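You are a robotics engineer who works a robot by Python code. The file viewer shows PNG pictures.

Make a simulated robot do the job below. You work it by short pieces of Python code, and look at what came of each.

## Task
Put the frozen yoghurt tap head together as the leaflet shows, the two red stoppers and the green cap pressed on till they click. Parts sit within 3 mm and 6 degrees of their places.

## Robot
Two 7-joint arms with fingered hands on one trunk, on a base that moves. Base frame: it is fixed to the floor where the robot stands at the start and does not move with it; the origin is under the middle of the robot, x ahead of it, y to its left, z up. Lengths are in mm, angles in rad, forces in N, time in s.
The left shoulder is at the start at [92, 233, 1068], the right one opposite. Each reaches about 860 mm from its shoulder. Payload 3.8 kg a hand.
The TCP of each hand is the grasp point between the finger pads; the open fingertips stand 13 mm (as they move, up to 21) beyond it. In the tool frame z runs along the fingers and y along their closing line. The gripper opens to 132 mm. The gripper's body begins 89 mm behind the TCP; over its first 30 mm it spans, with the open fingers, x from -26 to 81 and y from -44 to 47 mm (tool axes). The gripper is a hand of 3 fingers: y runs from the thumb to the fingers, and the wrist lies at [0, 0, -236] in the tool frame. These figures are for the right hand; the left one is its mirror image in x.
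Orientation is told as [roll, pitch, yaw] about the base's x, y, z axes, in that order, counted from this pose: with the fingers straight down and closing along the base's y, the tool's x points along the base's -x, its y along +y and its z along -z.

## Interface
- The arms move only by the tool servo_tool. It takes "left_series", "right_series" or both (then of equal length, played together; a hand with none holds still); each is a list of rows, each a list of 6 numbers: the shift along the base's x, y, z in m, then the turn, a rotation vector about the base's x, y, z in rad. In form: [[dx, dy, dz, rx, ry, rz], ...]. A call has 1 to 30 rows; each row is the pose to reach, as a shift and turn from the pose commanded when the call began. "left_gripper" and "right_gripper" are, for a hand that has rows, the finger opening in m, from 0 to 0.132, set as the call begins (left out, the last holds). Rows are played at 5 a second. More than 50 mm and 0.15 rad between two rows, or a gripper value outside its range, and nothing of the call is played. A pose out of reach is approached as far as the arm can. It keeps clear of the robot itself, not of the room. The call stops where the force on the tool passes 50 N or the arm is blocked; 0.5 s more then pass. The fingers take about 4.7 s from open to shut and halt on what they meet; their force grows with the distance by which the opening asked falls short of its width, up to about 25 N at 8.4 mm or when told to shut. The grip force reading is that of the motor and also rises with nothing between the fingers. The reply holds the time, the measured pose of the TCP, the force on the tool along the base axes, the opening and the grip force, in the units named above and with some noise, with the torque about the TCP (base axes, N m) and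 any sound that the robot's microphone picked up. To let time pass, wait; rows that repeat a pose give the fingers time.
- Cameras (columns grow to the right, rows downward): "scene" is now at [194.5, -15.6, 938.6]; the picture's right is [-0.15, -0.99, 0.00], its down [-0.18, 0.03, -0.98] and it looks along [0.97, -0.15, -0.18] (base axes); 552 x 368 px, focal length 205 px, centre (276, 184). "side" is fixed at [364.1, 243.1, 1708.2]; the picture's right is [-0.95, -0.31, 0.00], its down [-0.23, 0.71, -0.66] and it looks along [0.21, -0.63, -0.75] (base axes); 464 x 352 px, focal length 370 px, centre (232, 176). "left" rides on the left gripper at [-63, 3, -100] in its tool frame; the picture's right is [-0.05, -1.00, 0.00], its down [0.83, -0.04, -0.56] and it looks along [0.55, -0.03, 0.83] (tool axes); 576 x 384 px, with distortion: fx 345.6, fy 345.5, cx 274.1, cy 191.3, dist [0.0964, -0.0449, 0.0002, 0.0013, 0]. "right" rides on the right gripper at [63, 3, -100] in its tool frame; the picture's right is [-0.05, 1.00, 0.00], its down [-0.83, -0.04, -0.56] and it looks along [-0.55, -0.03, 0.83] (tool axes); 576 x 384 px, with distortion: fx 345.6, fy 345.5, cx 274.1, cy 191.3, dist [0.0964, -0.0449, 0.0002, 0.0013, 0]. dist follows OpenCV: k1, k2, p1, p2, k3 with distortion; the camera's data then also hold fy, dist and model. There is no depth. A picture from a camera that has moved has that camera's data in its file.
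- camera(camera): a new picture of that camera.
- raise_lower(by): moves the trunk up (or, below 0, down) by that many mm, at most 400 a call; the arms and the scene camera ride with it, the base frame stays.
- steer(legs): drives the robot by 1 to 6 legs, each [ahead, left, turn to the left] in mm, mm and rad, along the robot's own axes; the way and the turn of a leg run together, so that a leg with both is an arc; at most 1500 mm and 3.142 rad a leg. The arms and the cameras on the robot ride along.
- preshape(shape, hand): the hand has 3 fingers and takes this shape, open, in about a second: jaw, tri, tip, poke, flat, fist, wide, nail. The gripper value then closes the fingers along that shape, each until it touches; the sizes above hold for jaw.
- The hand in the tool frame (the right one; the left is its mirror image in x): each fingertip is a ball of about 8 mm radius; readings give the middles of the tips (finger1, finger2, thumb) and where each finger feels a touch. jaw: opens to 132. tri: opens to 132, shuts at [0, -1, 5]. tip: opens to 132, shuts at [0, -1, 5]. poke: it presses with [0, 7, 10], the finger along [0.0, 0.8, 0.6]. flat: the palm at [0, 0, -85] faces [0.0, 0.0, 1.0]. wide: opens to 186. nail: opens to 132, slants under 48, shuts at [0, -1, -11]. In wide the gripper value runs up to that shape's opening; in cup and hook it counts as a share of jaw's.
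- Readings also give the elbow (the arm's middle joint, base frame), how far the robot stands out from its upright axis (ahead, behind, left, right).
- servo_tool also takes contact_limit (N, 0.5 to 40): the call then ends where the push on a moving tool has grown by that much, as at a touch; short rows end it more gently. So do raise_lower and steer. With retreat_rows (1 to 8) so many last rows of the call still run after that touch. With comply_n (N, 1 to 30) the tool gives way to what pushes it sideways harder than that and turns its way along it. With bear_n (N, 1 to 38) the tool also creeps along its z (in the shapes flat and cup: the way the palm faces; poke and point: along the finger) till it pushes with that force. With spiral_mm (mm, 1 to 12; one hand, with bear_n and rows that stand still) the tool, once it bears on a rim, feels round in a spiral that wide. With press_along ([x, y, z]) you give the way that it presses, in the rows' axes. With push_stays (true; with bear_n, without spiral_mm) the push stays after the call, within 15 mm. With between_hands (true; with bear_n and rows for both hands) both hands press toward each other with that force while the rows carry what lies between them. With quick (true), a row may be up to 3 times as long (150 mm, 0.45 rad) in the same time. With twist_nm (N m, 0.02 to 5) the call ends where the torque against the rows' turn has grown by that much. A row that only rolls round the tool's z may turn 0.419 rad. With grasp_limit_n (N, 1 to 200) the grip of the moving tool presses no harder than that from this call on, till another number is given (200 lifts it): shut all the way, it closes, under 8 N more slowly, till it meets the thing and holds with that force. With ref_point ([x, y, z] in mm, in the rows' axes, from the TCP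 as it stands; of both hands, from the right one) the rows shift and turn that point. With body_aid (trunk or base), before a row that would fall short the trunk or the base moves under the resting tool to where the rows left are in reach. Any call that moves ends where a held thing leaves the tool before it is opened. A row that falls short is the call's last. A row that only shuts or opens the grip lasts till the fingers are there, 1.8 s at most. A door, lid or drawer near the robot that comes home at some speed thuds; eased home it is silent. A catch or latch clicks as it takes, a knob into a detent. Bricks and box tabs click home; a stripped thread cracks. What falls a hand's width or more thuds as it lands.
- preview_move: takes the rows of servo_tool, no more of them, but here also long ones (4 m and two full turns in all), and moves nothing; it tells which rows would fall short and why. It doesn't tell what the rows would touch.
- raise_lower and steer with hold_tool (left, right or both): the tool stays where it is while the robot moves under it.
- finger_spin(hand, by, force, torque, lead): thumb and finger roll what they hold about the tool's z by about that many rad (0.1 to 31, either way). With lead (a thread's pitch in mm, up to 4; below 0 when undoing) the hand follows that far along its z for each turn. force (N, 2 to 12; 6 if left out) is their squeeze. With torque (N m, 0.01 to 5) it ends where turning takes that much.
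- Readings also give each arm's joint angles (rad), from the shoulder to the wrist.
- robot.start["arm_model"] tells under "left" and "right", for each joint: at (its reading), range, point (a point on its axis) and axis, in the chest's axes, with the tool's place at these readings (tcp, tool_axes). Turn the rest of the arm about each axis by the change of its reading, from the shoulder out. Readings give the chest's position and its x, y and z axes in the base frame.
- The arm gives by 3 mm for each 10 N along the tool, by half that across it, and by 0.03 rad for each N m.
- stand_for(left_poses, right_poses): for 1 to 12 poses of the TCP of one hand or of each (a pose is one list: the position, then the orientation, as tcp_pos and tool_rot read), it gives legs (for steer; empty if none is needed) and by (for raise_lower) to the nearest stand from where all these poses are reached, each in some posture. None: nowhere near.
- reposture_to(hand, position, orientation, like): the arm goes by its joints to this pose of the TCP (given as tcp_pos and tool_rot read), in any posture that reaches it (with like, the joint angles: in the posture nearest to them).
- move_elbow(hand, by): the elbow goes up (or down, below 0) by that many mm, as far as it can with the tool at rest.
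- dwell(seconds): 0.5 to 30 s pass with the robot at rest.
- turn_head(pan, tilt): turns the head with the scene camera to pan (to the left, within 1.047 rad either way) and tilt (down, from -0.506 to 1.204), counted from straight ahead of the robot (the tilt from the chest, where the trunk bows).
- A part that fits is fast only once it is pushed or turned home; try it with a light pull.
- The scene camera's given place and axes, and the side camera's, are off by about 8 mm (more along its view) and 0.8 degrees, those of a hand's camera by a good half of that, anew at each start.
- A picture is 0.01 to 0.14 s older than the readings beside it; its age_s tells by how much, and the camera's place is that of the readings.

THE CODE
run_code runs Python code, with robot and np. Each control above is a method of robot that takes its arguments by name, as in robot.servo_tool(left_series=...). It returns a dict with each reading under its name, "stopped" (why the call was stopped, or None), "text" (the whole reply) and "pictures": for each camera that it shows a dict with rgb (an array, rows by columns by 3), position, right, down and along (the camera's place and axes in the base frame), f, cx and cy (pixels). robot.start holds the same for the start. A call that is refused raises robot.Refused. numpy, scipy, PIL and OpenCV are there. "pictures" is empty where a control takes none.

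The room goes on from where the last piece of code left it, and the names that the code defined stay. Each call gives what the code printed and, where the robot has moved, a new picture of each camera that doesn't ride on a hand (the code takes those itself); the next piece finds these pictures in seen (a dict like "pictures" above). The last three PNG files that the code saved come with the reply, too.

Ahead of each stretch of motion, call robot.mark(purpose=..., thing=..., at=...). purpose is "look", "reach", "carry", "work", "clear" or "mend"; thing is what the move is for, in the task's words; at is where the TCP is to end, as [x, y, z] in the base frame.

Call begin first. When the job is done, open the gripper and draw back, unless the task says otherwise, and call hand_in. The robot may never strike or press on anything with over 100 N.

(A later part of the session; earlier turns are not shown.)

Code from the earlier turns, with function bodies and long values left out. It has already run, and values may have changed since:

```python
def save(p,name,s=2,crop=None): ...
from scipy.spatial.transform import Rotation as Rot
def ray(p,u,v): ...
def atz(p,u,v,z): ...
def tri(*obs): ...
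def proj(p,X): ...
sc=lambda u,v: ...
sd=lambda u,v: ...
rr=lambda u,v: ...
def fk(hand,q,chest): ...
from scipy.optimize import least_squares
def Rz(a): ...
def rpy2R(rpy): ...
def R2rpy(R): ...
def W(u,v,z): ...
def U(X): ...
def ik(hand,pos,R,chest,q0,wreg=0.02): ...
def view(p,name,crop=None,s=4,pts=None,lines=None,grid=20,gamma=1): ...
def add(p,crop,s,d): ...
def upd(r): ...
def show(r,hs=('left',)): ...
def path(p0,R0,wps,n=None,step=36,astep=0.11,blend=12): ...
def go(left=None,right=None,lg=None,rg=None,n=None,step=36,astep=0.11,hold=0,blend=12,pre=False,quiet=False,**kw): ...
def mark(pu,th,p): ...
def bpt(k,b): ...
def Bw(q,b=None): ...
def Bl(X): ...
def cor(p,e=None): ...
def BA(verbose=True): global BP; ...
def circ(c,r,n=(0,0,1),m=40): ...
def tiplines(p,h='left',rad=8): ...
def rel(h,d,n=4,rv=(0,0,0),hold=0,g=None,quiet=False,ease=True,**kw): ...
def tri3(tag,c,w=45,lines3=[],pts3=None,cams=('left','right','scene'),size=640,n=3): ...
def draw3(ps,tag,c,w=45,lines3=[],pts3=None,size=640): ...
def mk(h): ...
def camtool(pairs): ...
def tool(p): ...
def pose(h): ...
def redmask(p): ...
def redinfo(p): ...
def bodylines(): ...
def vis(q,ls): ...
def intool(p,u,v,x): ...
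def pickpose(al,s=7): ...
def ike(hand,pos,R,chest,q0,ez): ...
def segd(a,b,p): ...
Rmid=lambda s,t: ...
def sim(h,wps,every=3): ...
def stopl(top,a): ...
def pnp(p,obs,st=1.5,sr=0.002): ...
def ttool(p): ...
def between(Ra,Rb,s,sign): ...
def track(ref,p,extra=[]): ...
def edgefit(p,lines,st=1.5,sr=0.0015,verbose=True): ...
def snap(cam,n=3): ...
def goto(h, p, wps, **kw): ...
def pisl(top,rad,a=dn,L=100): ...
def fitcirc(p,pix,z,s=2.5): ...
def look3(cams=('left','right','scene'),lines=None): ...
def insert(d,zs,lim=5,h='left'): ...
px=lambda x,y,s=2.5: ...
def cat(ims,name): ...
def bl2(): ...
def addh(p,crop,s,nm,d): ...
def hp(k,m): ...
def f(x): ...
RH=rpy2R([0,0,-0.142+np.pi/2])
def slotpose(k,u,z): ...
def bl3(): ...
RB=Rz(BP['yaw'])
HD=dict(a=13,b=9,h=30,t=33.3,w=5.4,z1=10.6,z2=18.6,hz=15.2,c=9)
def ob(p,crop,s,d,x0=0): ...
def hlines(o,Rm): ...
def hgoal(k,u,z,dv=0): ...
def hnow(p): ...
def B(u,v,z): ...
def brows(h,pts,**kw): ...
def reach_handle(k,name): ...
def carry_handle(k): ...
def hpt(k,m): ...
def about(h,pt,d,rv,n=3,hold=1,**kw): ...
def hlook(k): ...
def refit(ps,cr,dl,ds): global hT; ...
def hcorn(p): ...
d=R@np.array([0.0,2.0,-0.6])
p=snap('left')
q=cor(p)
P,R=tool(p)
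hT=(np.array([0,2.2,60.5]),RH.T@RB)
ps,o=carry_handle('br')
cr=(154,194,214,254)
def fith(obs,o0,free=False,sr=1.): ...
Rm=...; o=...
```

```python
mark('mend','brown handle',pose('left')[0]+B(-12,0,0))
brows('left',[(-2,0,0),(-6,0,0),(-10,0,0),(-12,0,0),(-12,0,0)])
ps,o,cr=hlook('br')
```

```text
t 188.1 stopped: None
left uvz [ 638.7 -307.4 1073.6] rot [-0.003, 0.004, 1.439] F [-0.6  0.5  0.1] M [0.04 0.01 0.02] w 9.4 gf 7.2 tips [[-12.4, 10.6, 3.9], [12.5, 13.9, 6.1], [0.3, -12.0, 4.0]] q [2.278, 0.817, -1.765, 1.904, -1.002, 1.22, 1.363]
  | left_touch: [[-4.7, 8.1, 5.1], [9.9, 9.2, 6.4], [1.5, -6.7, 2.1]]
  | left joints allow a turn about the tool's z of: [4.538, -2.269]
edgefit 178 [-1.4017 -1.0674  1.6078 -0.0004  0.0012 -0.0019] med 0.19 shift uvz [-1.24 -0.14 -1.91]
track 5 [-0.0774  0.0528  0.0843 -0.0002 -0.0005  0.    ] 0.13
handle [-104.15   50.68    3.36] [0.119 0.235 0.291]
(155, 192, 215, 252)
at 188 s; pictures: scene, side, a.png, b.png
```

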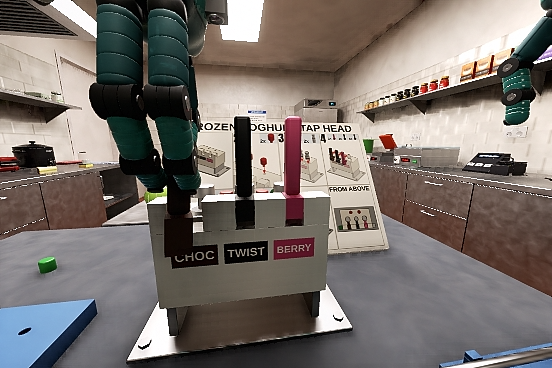

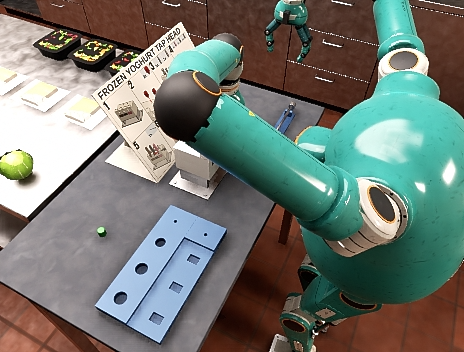

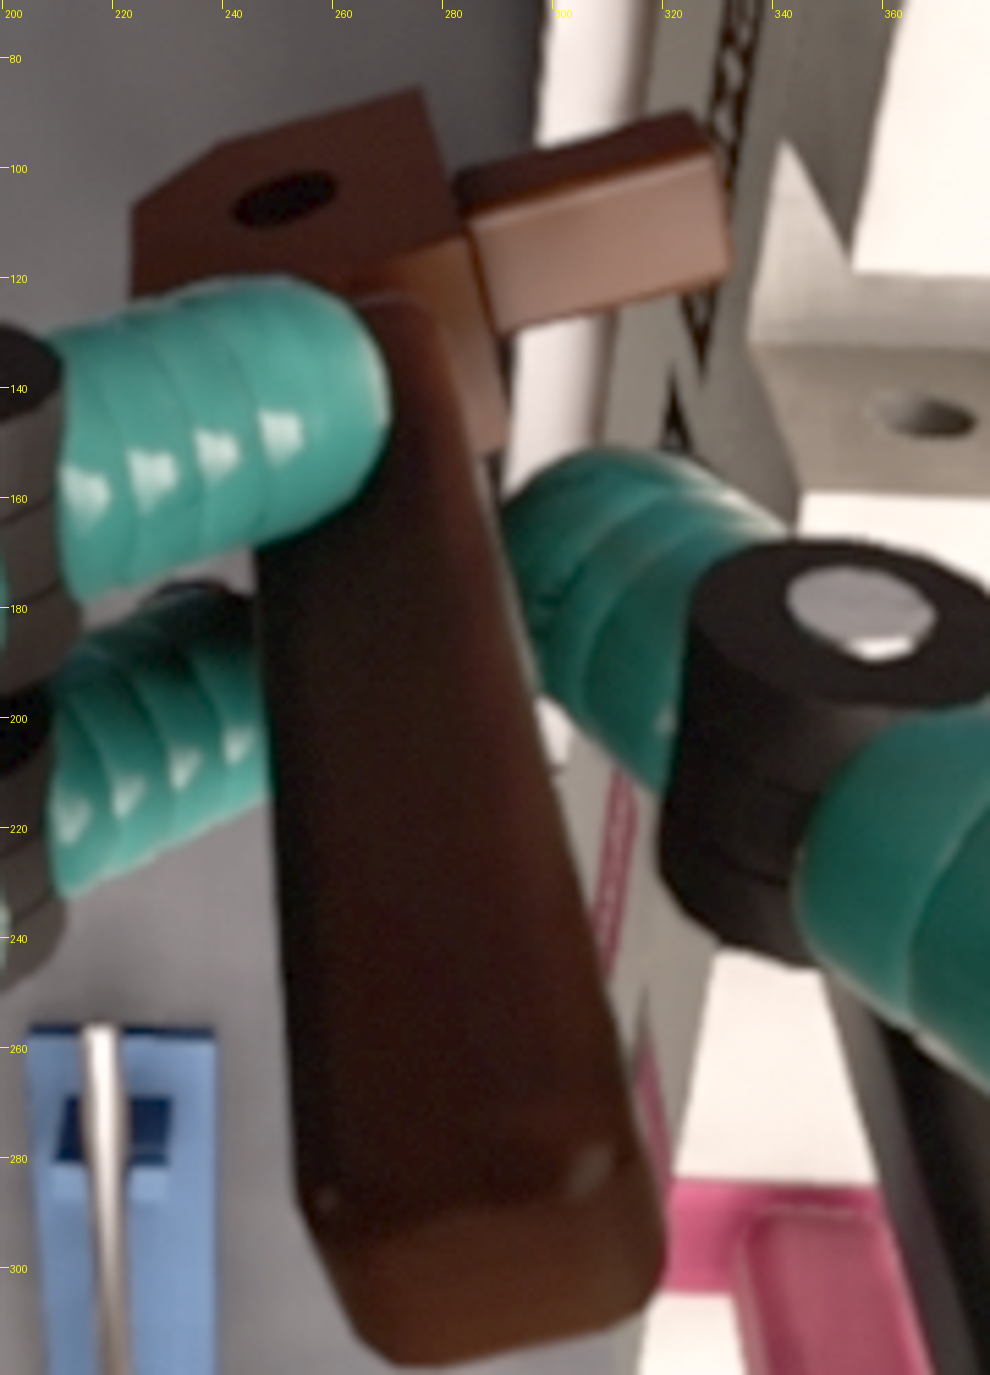

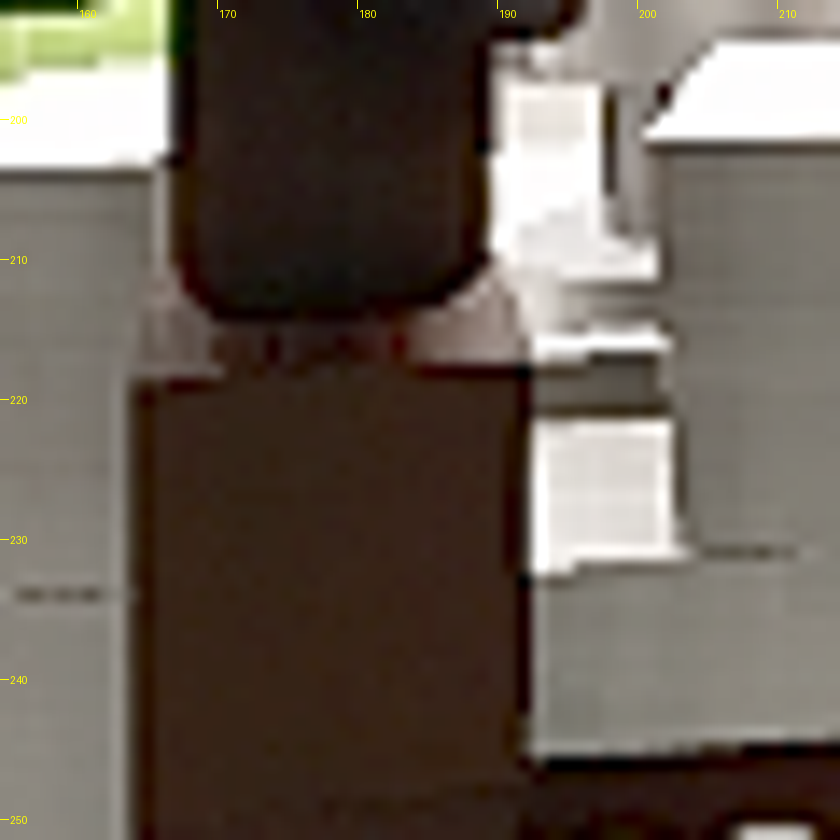

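```python
o,Rm=refit(ps,cr,dict(bBL=(420,87),cBL=(220,143),cTL=(133,205),hL=(285,198),tBL=(466,236),oTL=(713,146),oTR=(729,270),top=(528,1348)),dict(tFL=(131,381),tFR=(533,364)))
print(hT)
draw3(ps,'c.png',slotpose('br',-80,40),55,hlines(o,Rm)+bl3()[:4],size=800)
g=hgoal('br',-42.1,0.6);print(Bl(g[0]),RB.T@g[1])
go(left=[hgoal('br',-92,2.5),g],pre=True)
```

```text
pos [-96.63  50.99   2.54] rot [0.0839 0.086  0.3024] res [ 0.4 -1.  -0.9 -0.4 -0.9 -0.1 -0.2  0.4 -0.2  0.1  0.5 -0.1  1.1  0.9 -0.  -0.2  0.4  0.1  0.3 -0.4]
{'tBL': [-84.05, 61.39, 31.55], 'tBR': [-78.79, 44.34, 29.84], 'bBL': [-86.89, 63.42, 2.46], 'bBR': [-81.63, 46.38, 0.75]}
(array([-2.07770595, 10.20136437, 59.76596664]), array([[-0.29116727, -0.95385894,  0.0733126 ],
       [-0.95369277,  0.28336363, -0.10087198],
       [ 0.07544352, -0.09928832, -0.99219459]]))
left crop (156, 12) s 2.941
scene crop (113, 130) s 5.882
[-37.48494716  50.92912206  61.08082267] [[-0.29116727 -0.95369277  0.07544352]
 [-0.95385894  0.28336363 -0.09928832]
 [ 0.0733126  -0.10087198 -0.99219459]]
7 every row is in reach
left fingertips at the last pose, as now bent (base frame): [[629.0, -387.0, 1065.0], [616.0, -408.0, 1064.0], [645.0, -408.0, 1068.0]]
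at 188 s; pictures: scene, side, c.png
```

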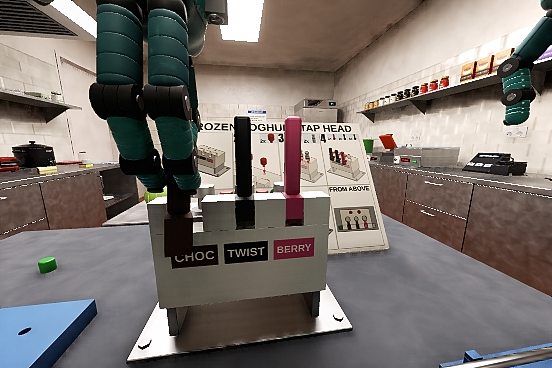

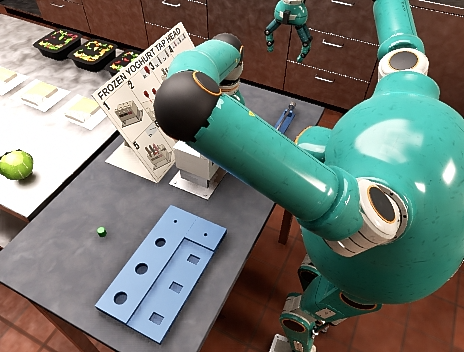

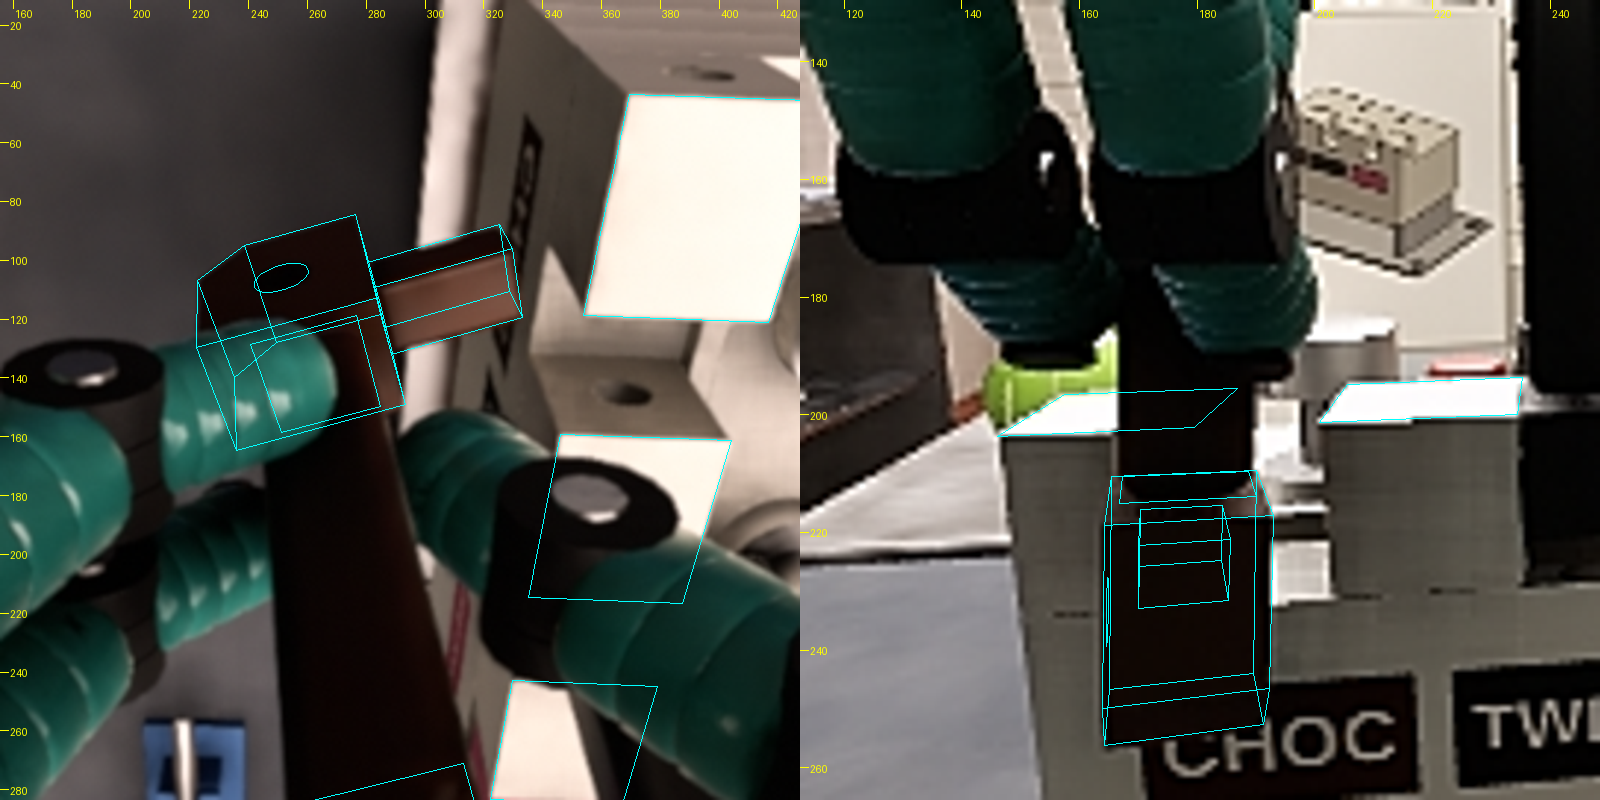

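```python
g=hgoal('br',-91,2.0);mark('mend','brown handle',g[0])
goto('left',ps['left'],[g],astep=.07,hold=1)
ps,o,cr=hlook('br');o,Rm=hnow(ps['left'])
draw3(ps,'c.png',slotpose('br',-75,30),45,hlines(o,Rm)+bl3()[:4],size=800)
```

```text
t 189.8 stopped: None
left uvz [ 640.3 -303.5 1074.7] rot [-0.099, 0.07, 1.133] F [-0.   0.1 -0.3] M [ 0.02 -0.01  0.  ] w 9.4 gf 7.0 tips [[-12.4, 10.6, 3.9], [12.5, 13.9, 6.1], [0.3, -12.0, 4.0]] q [2.236, 0.911, -1.707, 2.014, -1.11, 1.147, 1.131]
  | left_touch: [[-5.0, 9.1, 5.2], [9.8, 8.8, 6.3], [2.3, -6.0, 2.8]]
  | left joints allow a turn about the tool's z of: [4.189, -2.618]
edgefit 207 [-0.2464  0.5669 -1.5396  0.0009  0.0004 -0.0048] med 0.42 shift uvz [-0.21  0.66  1.47]
track 5 [-0.081   0.0157  0.0904 -0.0002 -0.0005  0.0001] 0.13
handle [-92.02  51.47   3.81] [ 0.003  0.005 -0.   ]
(155, 192, 215, 252)
handle [-92.02  51.47   3.81] [ 0.003  0.005 -0.   ]
left crop (192, 23) s 3.81
scene crop (131, 155) s 7.547
at 190 s; pictures: scene, side, a.png, b.png, c.png
```

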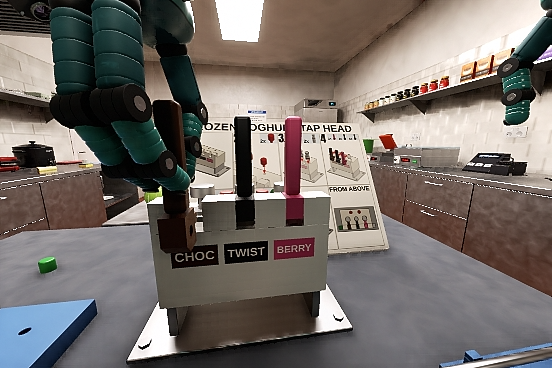

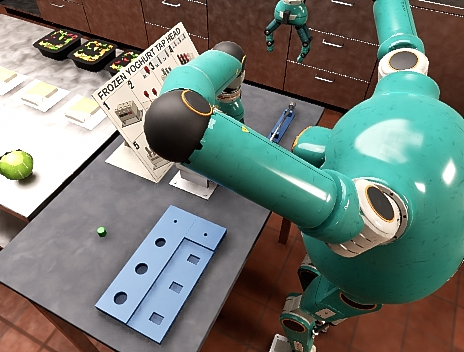

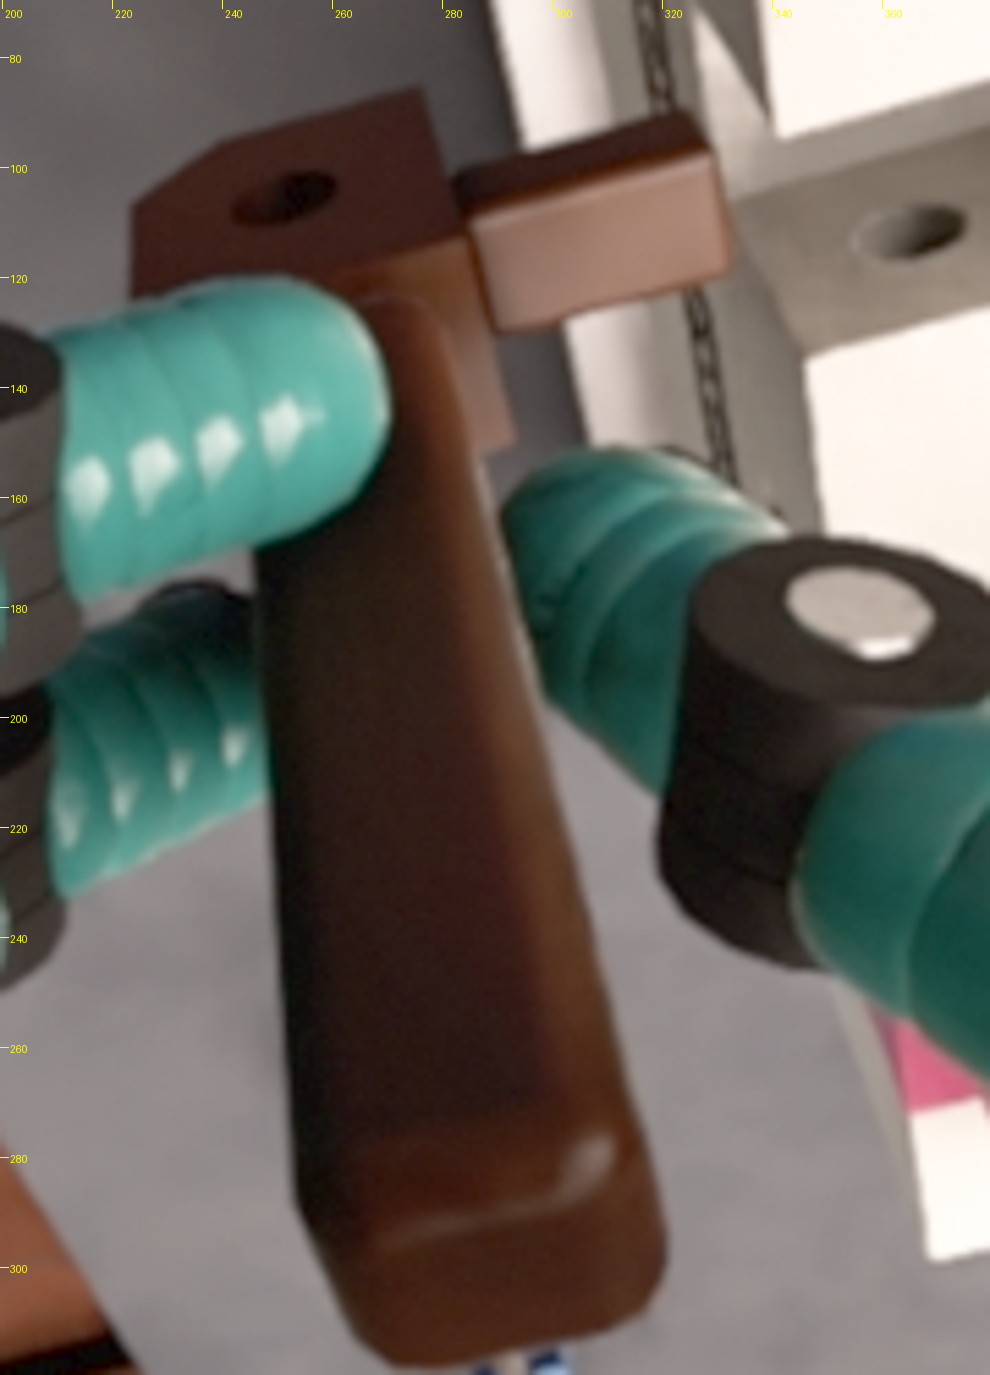

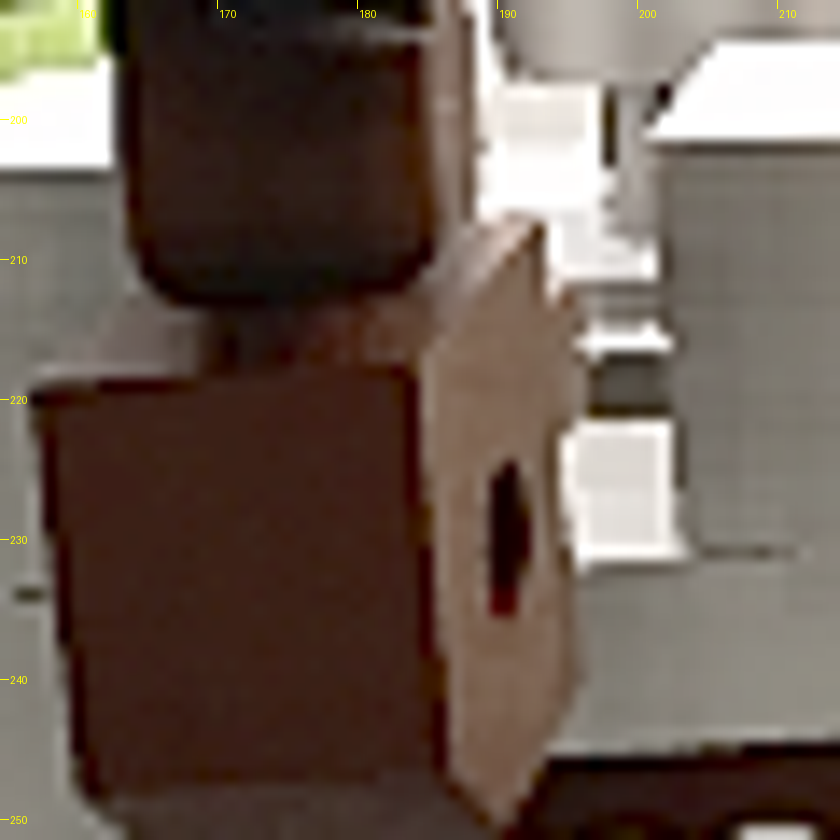

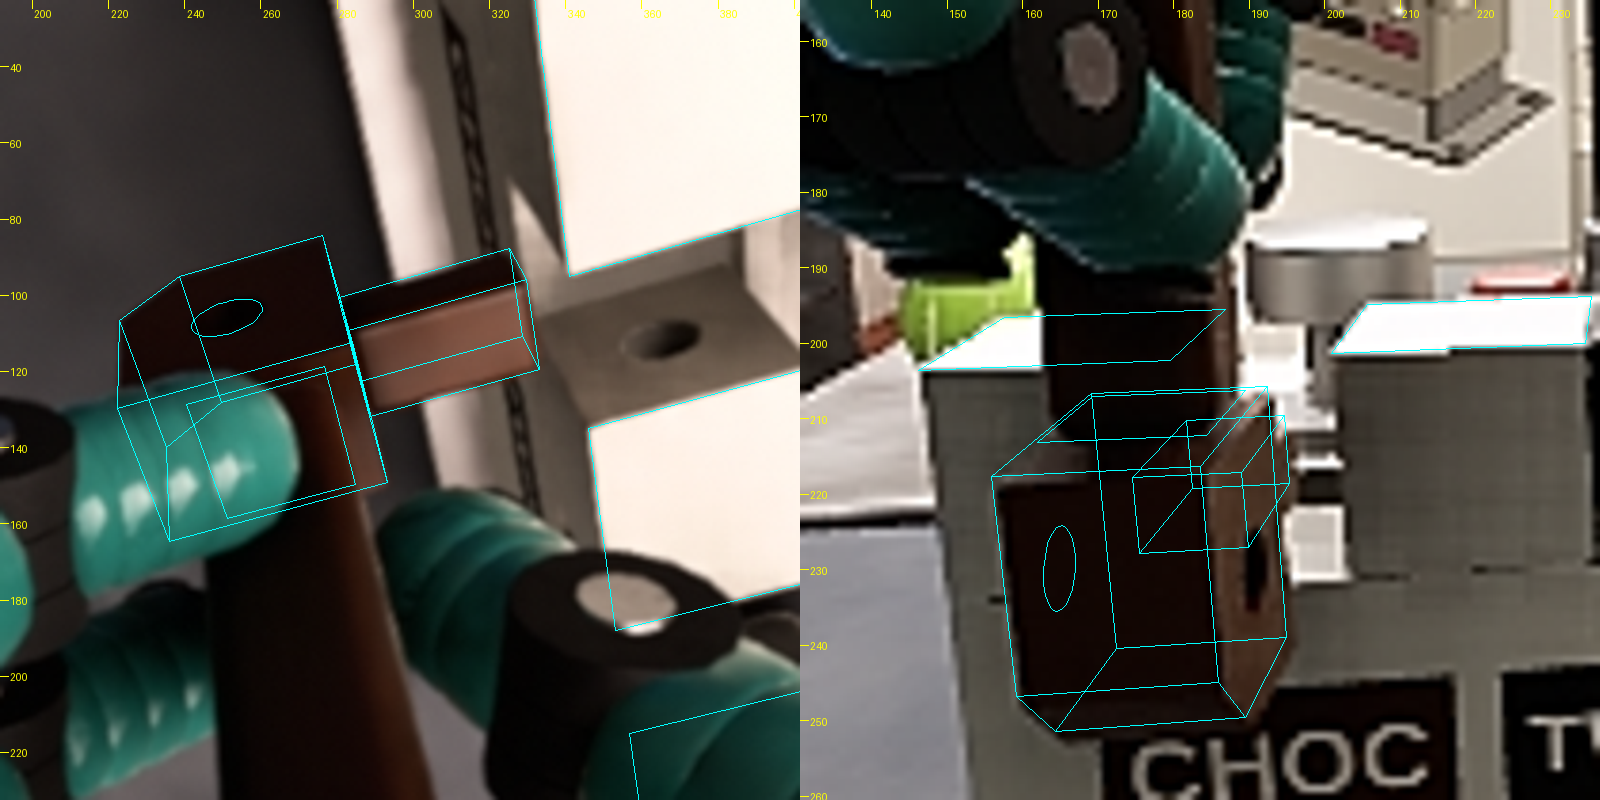

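```python
o,Rm=refit(ps,cr,dict(bBL=(421,87),cBL=(220,143),cTL=(133,205),hL=(285,198),tBL=(467,236),tBR=(516,438),oTL=(713,146),oTR=(730,270),top=(528,1348)),dict(tFL=(32,385),tFR=(420,362),hR=(510,538),tBR=(545,217),bBR=(580,680),cTL=(80,797),cTR=(447,775)))
mark('carry','brown handle',hgoal('br',-42.1,.6)[0])
goto('left',ps['left'],[hgoal('br',-88,2),hgoal('br',-69.3,2)],n=7,blend=2,hold=1)
p=snap('left');edgefit(p,bl3());o,Rm=hnow(p);hcorn(p)
view(p,'a.png',(200,60,380,200),7,gamma=.6,lines=vis(cor(p),hlines(o,Rm)+bl3()))
```

```text
pos [-91.95  51.13   2.76] rot [0.0158 0.0025 0.0038] res [ 0.2 -1.2 -0.6 -0.5 -0.5 -0.   0.   0.6 -0.4  0.6 -0.1 -0.1  0.2  0.1  0.6  0.7 -0.  -0.6  0.5 -0.   0.4  0.5 -0.3 -0.2 -0.1 -0.  -0.5  0.  -0.2 -0.4  0.5 -0.5]
{'tBL': [-78.9, 59.67, 32.16], 'tBR': [-78.83, 41.76, 31.88], 'bBL': [-78.98, 60.13, 2.87], 'bBR': [-78.91, 42.22, 2.58]}
t 191.5 stopped: None
left uvz [ 662.  -304.1 1071.5] rot [-0.099, 0.081, 1.132] F [-0.8 -0.4 -0.8] M [ 0.   -0.01  0.  ] w 9.3 gf 6.6 tips [[-12.4, 10.6, 3.9], [12.1, 14.1, 5.2], [0.3, -12.0, 4.0]] q [2.203, 0.899, -1.707, 1.937, -1.112, 1.159, 1.066]
  | left_touch: [[-4.7, 9.4, 5.4], [9.6, 9.3, 6.4], [1.9, -6.3, 2.6]]
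  | left joints allow a turn about the tool's z of: [4.189, -2.618]
edgefit 191 [-0.2964  0.3424 -0.9606 -0.0001  0.0001 -0.0056] med 0.3 shift uvz [-0.32  0.41  0.93]
handle [-68.9   50.02   0.65] [0.008 0.004 0.004]
top edge [-55.78  49.84  29.59] bottom edge [-55.9   50.07   0.59]
at 192 s; pictures: scene, side, a.png
```

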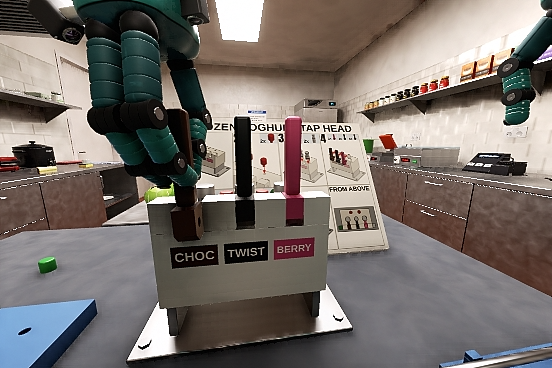

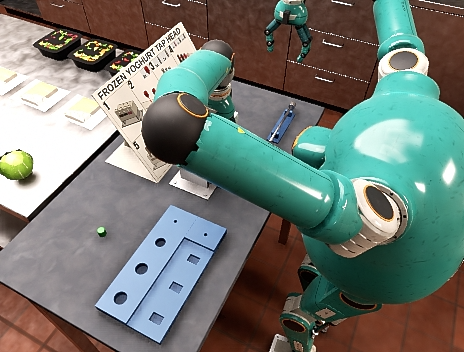

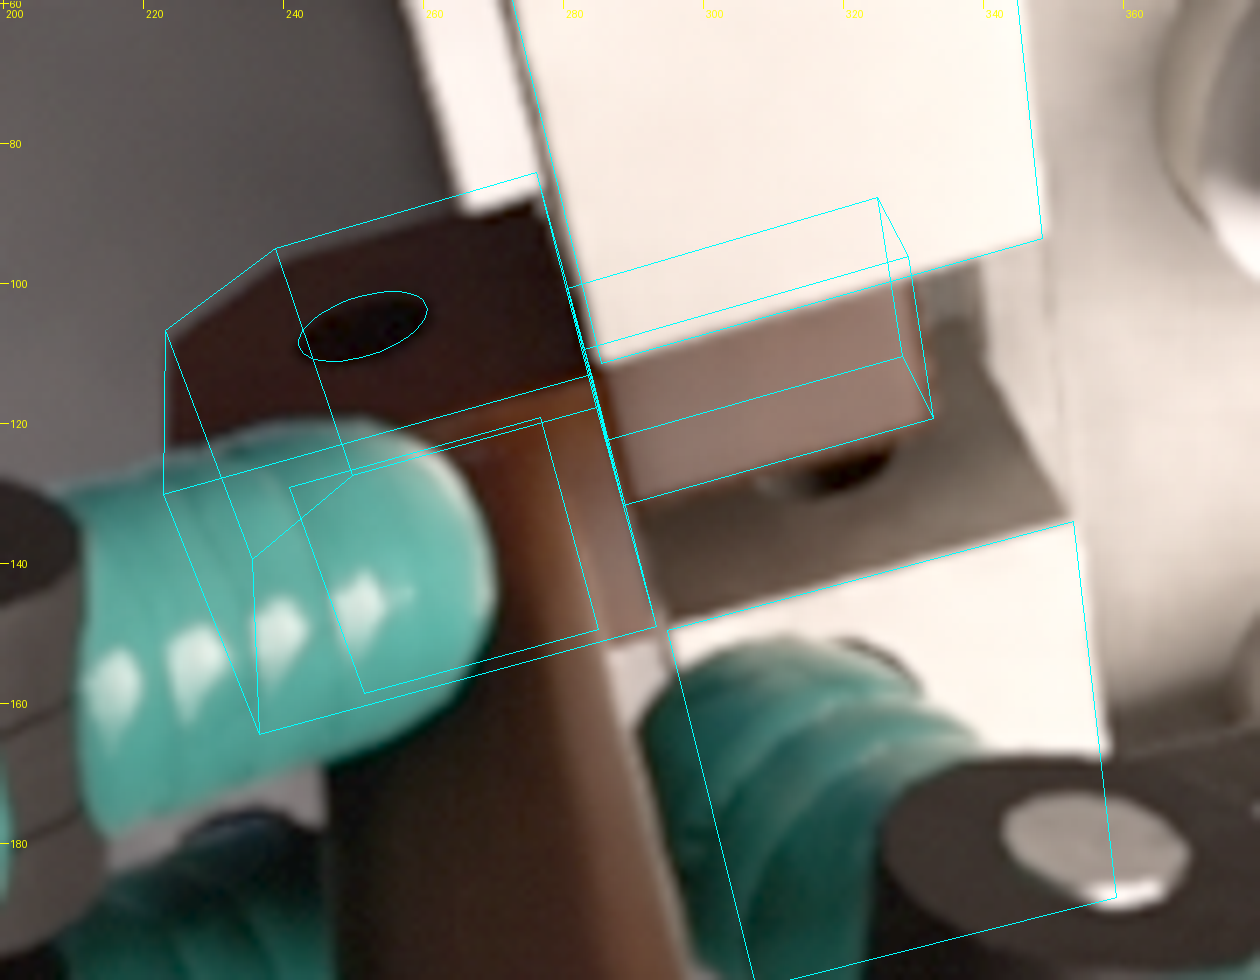

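```python
brows('left',[(0.2,0,1.2),(1.5,0,1.2),(3.5,0,1.2),(3.5,0,1.2),(3.5,0,1.2)])
p=snap('left');edgefit(p,bl3());o,Rm=hnow(p);hcorn(p)
view(p,'a.png',(200,60,380,200),7,gamma=.6,lines=vis(cor(p),hlines(o,Rm)+bl3()))
```

```text
t 192.6 stopped: None
left uvz [ 665.4 -303.2 1073.4] rot [-0.099, 0.081, 1.132] F [-0.3  0.3 -0.7] M [ 0.02  0.01 -0.04] w 9.3 gf 7.7 tips [[-12.4, 10.6, 3.9], [12.1, 14.1, 5.2], [0.3, -12.0, 4.0]] q [2.201, 0.899, -1.705, 1.925, -1.108, 1.166, 1.058]
  | left_mean force: [-0.33, 0.09, -1.04]
  | left_touch: [[-5.6, 9.1, 5.3], [10.7, 9.0, 5.8], [2.2, -5.9, 2.6]]
  | right_mean force: [-0.11, -0.08, 0.1]
  | left joints allow a turn about the tool's z of: [4.189, -2.618]
edgefit 190 [ 0.7049  0.2293  0.7063  0.0003 -0.0003 -0.0039] med 0.33 shift uvz [ 0.54 -0.73 -0.37]
handle [-65.85  50.35   2.62] [0.006 0.003 0.005]
top edge [-52.76  50.25  31.58] bottom edge [-52.85  50.41   2.58]
at 193 s; pictures: scene, side, a.png
```

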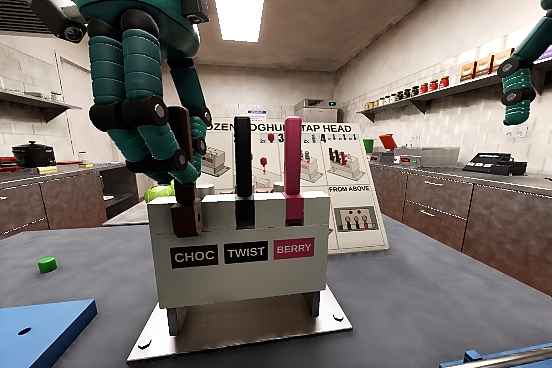

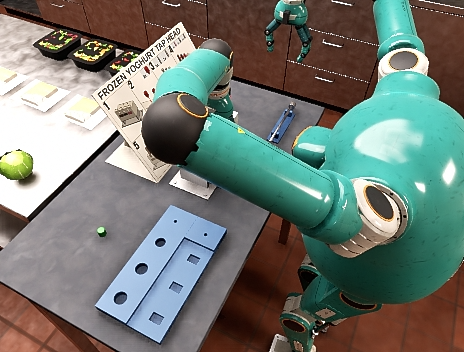

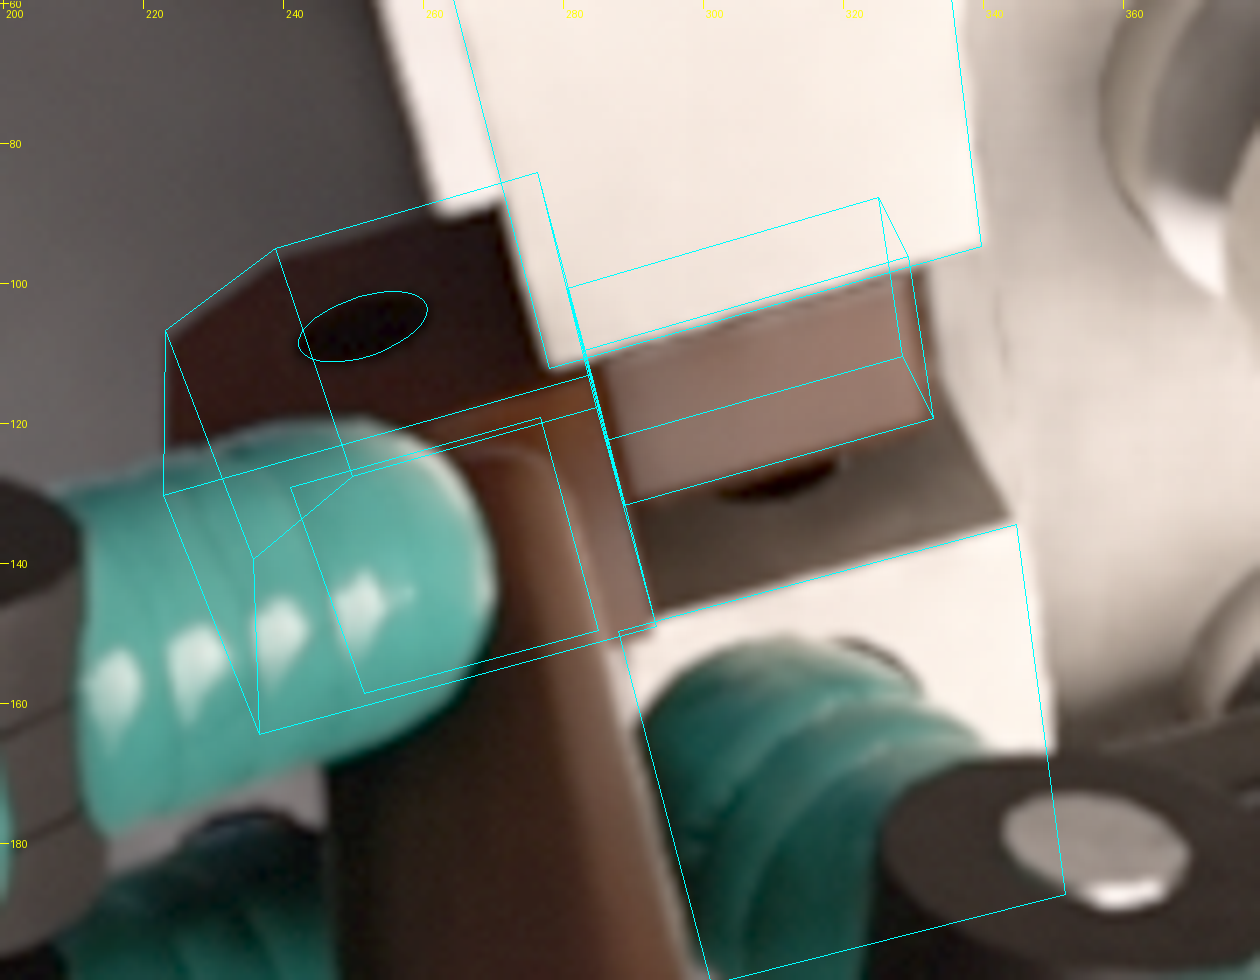

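```python
P,R=pose('left')
goto('left',p,[hgoal('br',-58,0.9),hgoal('br',-41.8,0.7)],n=8,blend=2,hold=2)
ps=look3(('left','scene'),bl3());p=ps['left'];o,Rm=hnow(p);hcorn(p)
view(p,'a.png',(190,60,380,200),7,gamma=.6,lines=vis(cor(p),bl3()))
view(ps['scene'],'b.png',(140,170,340,250),7,gamma=.6)
```

```text
t 194.7 stopped: None
left uvz [ 689.9 -303.2 1073. ] rot [-0.1, 0.09, 1.133] F [-0.   0.1 -0.6] M [ 0.   -0.01  0.01] w 9.3 gf 7.6 tips [[-12.4, 10.6, 3.9], [12.1, 14.1, 5.2], [0.3, -12.0, 4.0]] q [2.189, 0.88, -1.723, 1.841, -1.094, 1.168, 0.986]
  | left_mean force: [0.2, 0.05, -0.27]
  | left_touch: [[-5.7, 8.8, 5.2], [10.1, 8.2, 6.6], [2.3, -6.3, 3.0]]
  | right_mean force: [-0.01, -0.44, -0.2]
  | left joints allow a turn about the tool's z of: [4.014, -2.618]
edgefit 153 [-0.5194 -0.1746 -0.2758  0.0003  0.0019  0.    ] med 0.28 shift uvz [-0.21  0.4   0.05]
track 4 [-0.1904  0.1779  0.1665 -0.0001 -0.0003 -0.0003] 0.09
handle [-42.5   49.33   0.74] [-0.003  0.001  0.001]
top edge [-29.49  49.43  29.73] bottom edge [-29.5   49.34   0.73]
at 195 s; pictures: scene, side, a.png, b.png
```

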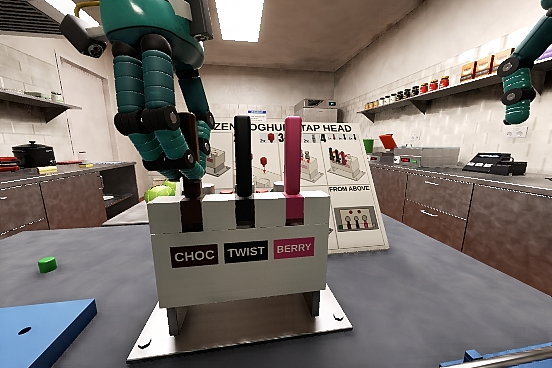

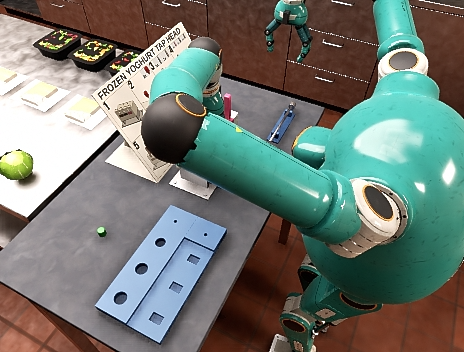

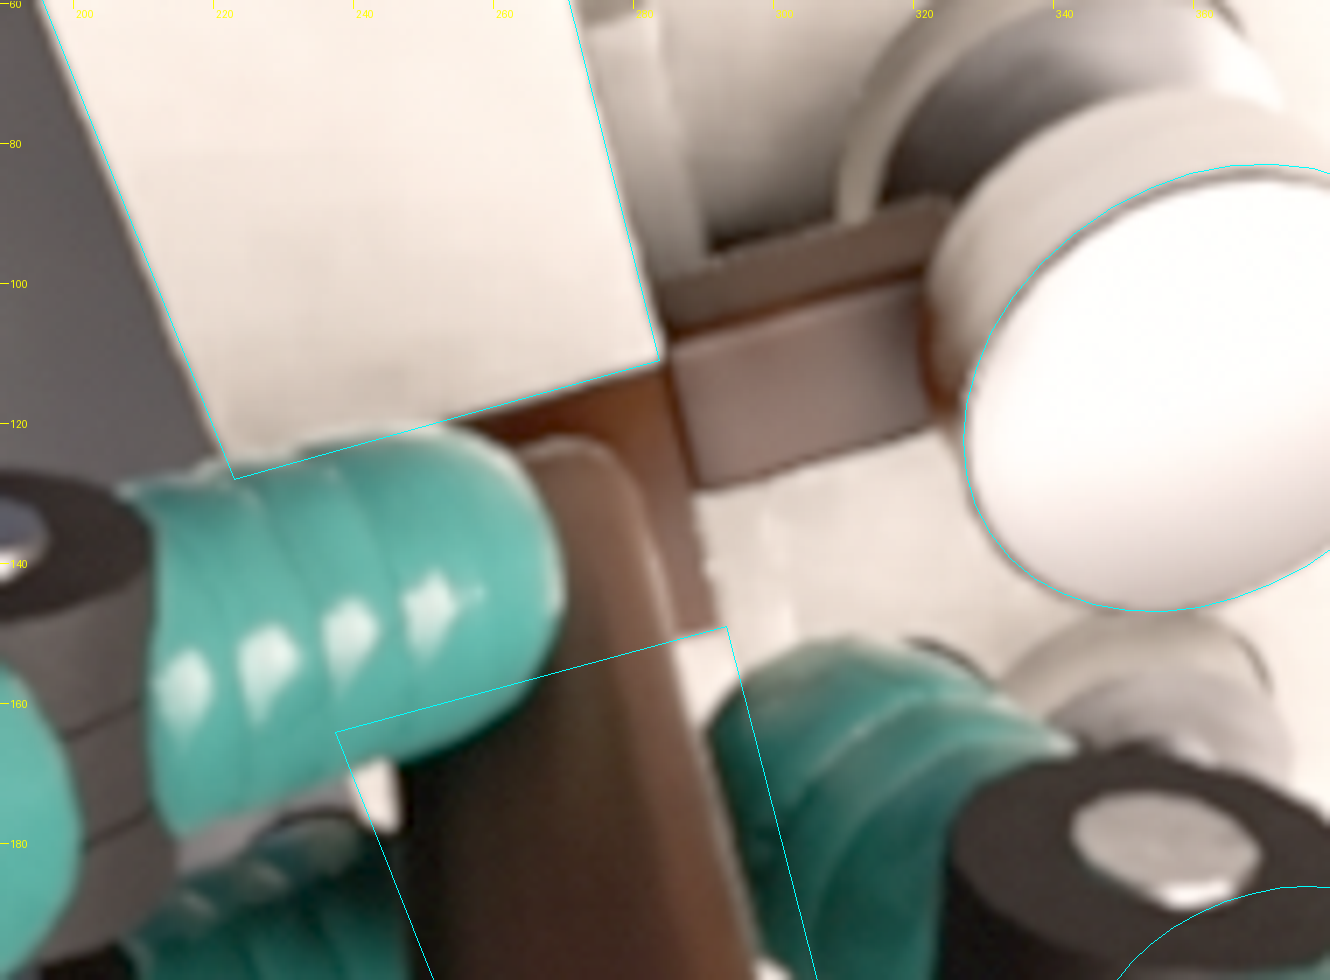

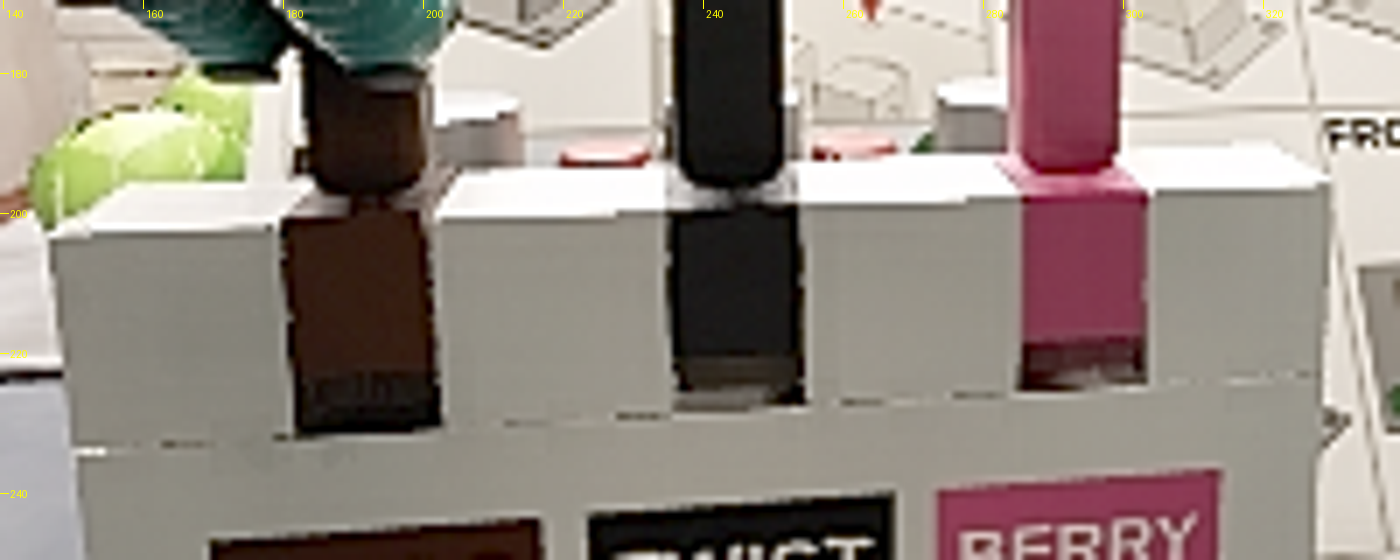

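```python
brows('left',[(0.5,0.2,-0.7),(0.5,0.2,-0.7),(0.5,0.2,-0.7)])
p=snap('left');edgefit(p,bl3());o,Rm=hnow(p)
mark('clear','brown handle',pose('left')[0]+B(0,45,20))
rel('left',[0,0,0],n=1,g=30,hold=1)
ps=look3(('left','scene','right'),bl3());p=ps['left']
view(p,'a.png',(190,60,380,200),7,gamma=.6,lines=vis(cor(p),bl3()))
view(ps['scene'],'b.png',(140,170,340,250),7,gamma=.6)
view(ps['right'],'c.png',None,2.5,gamma=.8)
```

```text
t 195.4 stopped: None
left uvz [ 689.1 -304.1 1070.9] rot [-0.1, 0.09, 1.133] F [ 0.2 -0.1  0. ] M [0.01 0.02 0.02] w 9.3 gf 6.5 tips [[-12.4, 10.6, 3.9], [12.1, 14.1, 5.2], [0.3, -12.0, 4.0]] q [2.185, 0.878, -1.723, 1.838, -1.096, 1.166, 0.983]
  | left_mean force: [-0.45, 0.22, 0.22]
  | left_touch: [[-5.8, 9.4, 4.6], [9.8, 9.0, 5.4], [1.9, -6.2, 3.4]]
  | right_mean force: [-0.24, 0.16, 0.05]
  | left joints allow a turn about the tool's z of: [4.014, -2.618]
edgefit 131 [ 0.5358  0.6376  0.4808 -0.0001  0.0003 -0.008 ] med 0.36 shift uvz [ 0.33 -0.9   0.09]
handle [-41.4   49.32   0.08] [-0.001  0.005  0.007]
t 196.8 stopped: None
left uvz [ 689.2 -304.  1070.6] rot [-0.1, 0.09, 1.133] F [-0.2 -0.6  0.6] M [ 0.02 -0.02  0.  ] w 29.1 gf 0.0 tips [[-12.3, 22.8, 5.0], [11.7, 23.8, 5.8], [-0.5, -23.9, 4.1]] q [2.185, 0.878, -1.723, 1.838, -1.096, 1.166, 0.984]
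  | left_mean force: [-0.07, -0.07, 0.44]
  | right_mean force: [0.12, 0.14, 0.23]
  | left joints allow a turn about the tool's z of: [4.014, -2.618]
edgefit 181 [ 0.0973  0.5948  0.7227 -0.0006  0.0005 -0.0006] med 0.27 shift uvz [-0.05 -0.99 -0.13]
track 4 [-0.1904  0.1779  0.1665 -0.0001 -0.0003 -0.0003] 0.09
track 11 [ 0.3225 -0.5103  0.0921  0.0005  0.0007  0.0002] 0.13
at 197 s; pictures: scene, side, a.png, b.png, c.png
```

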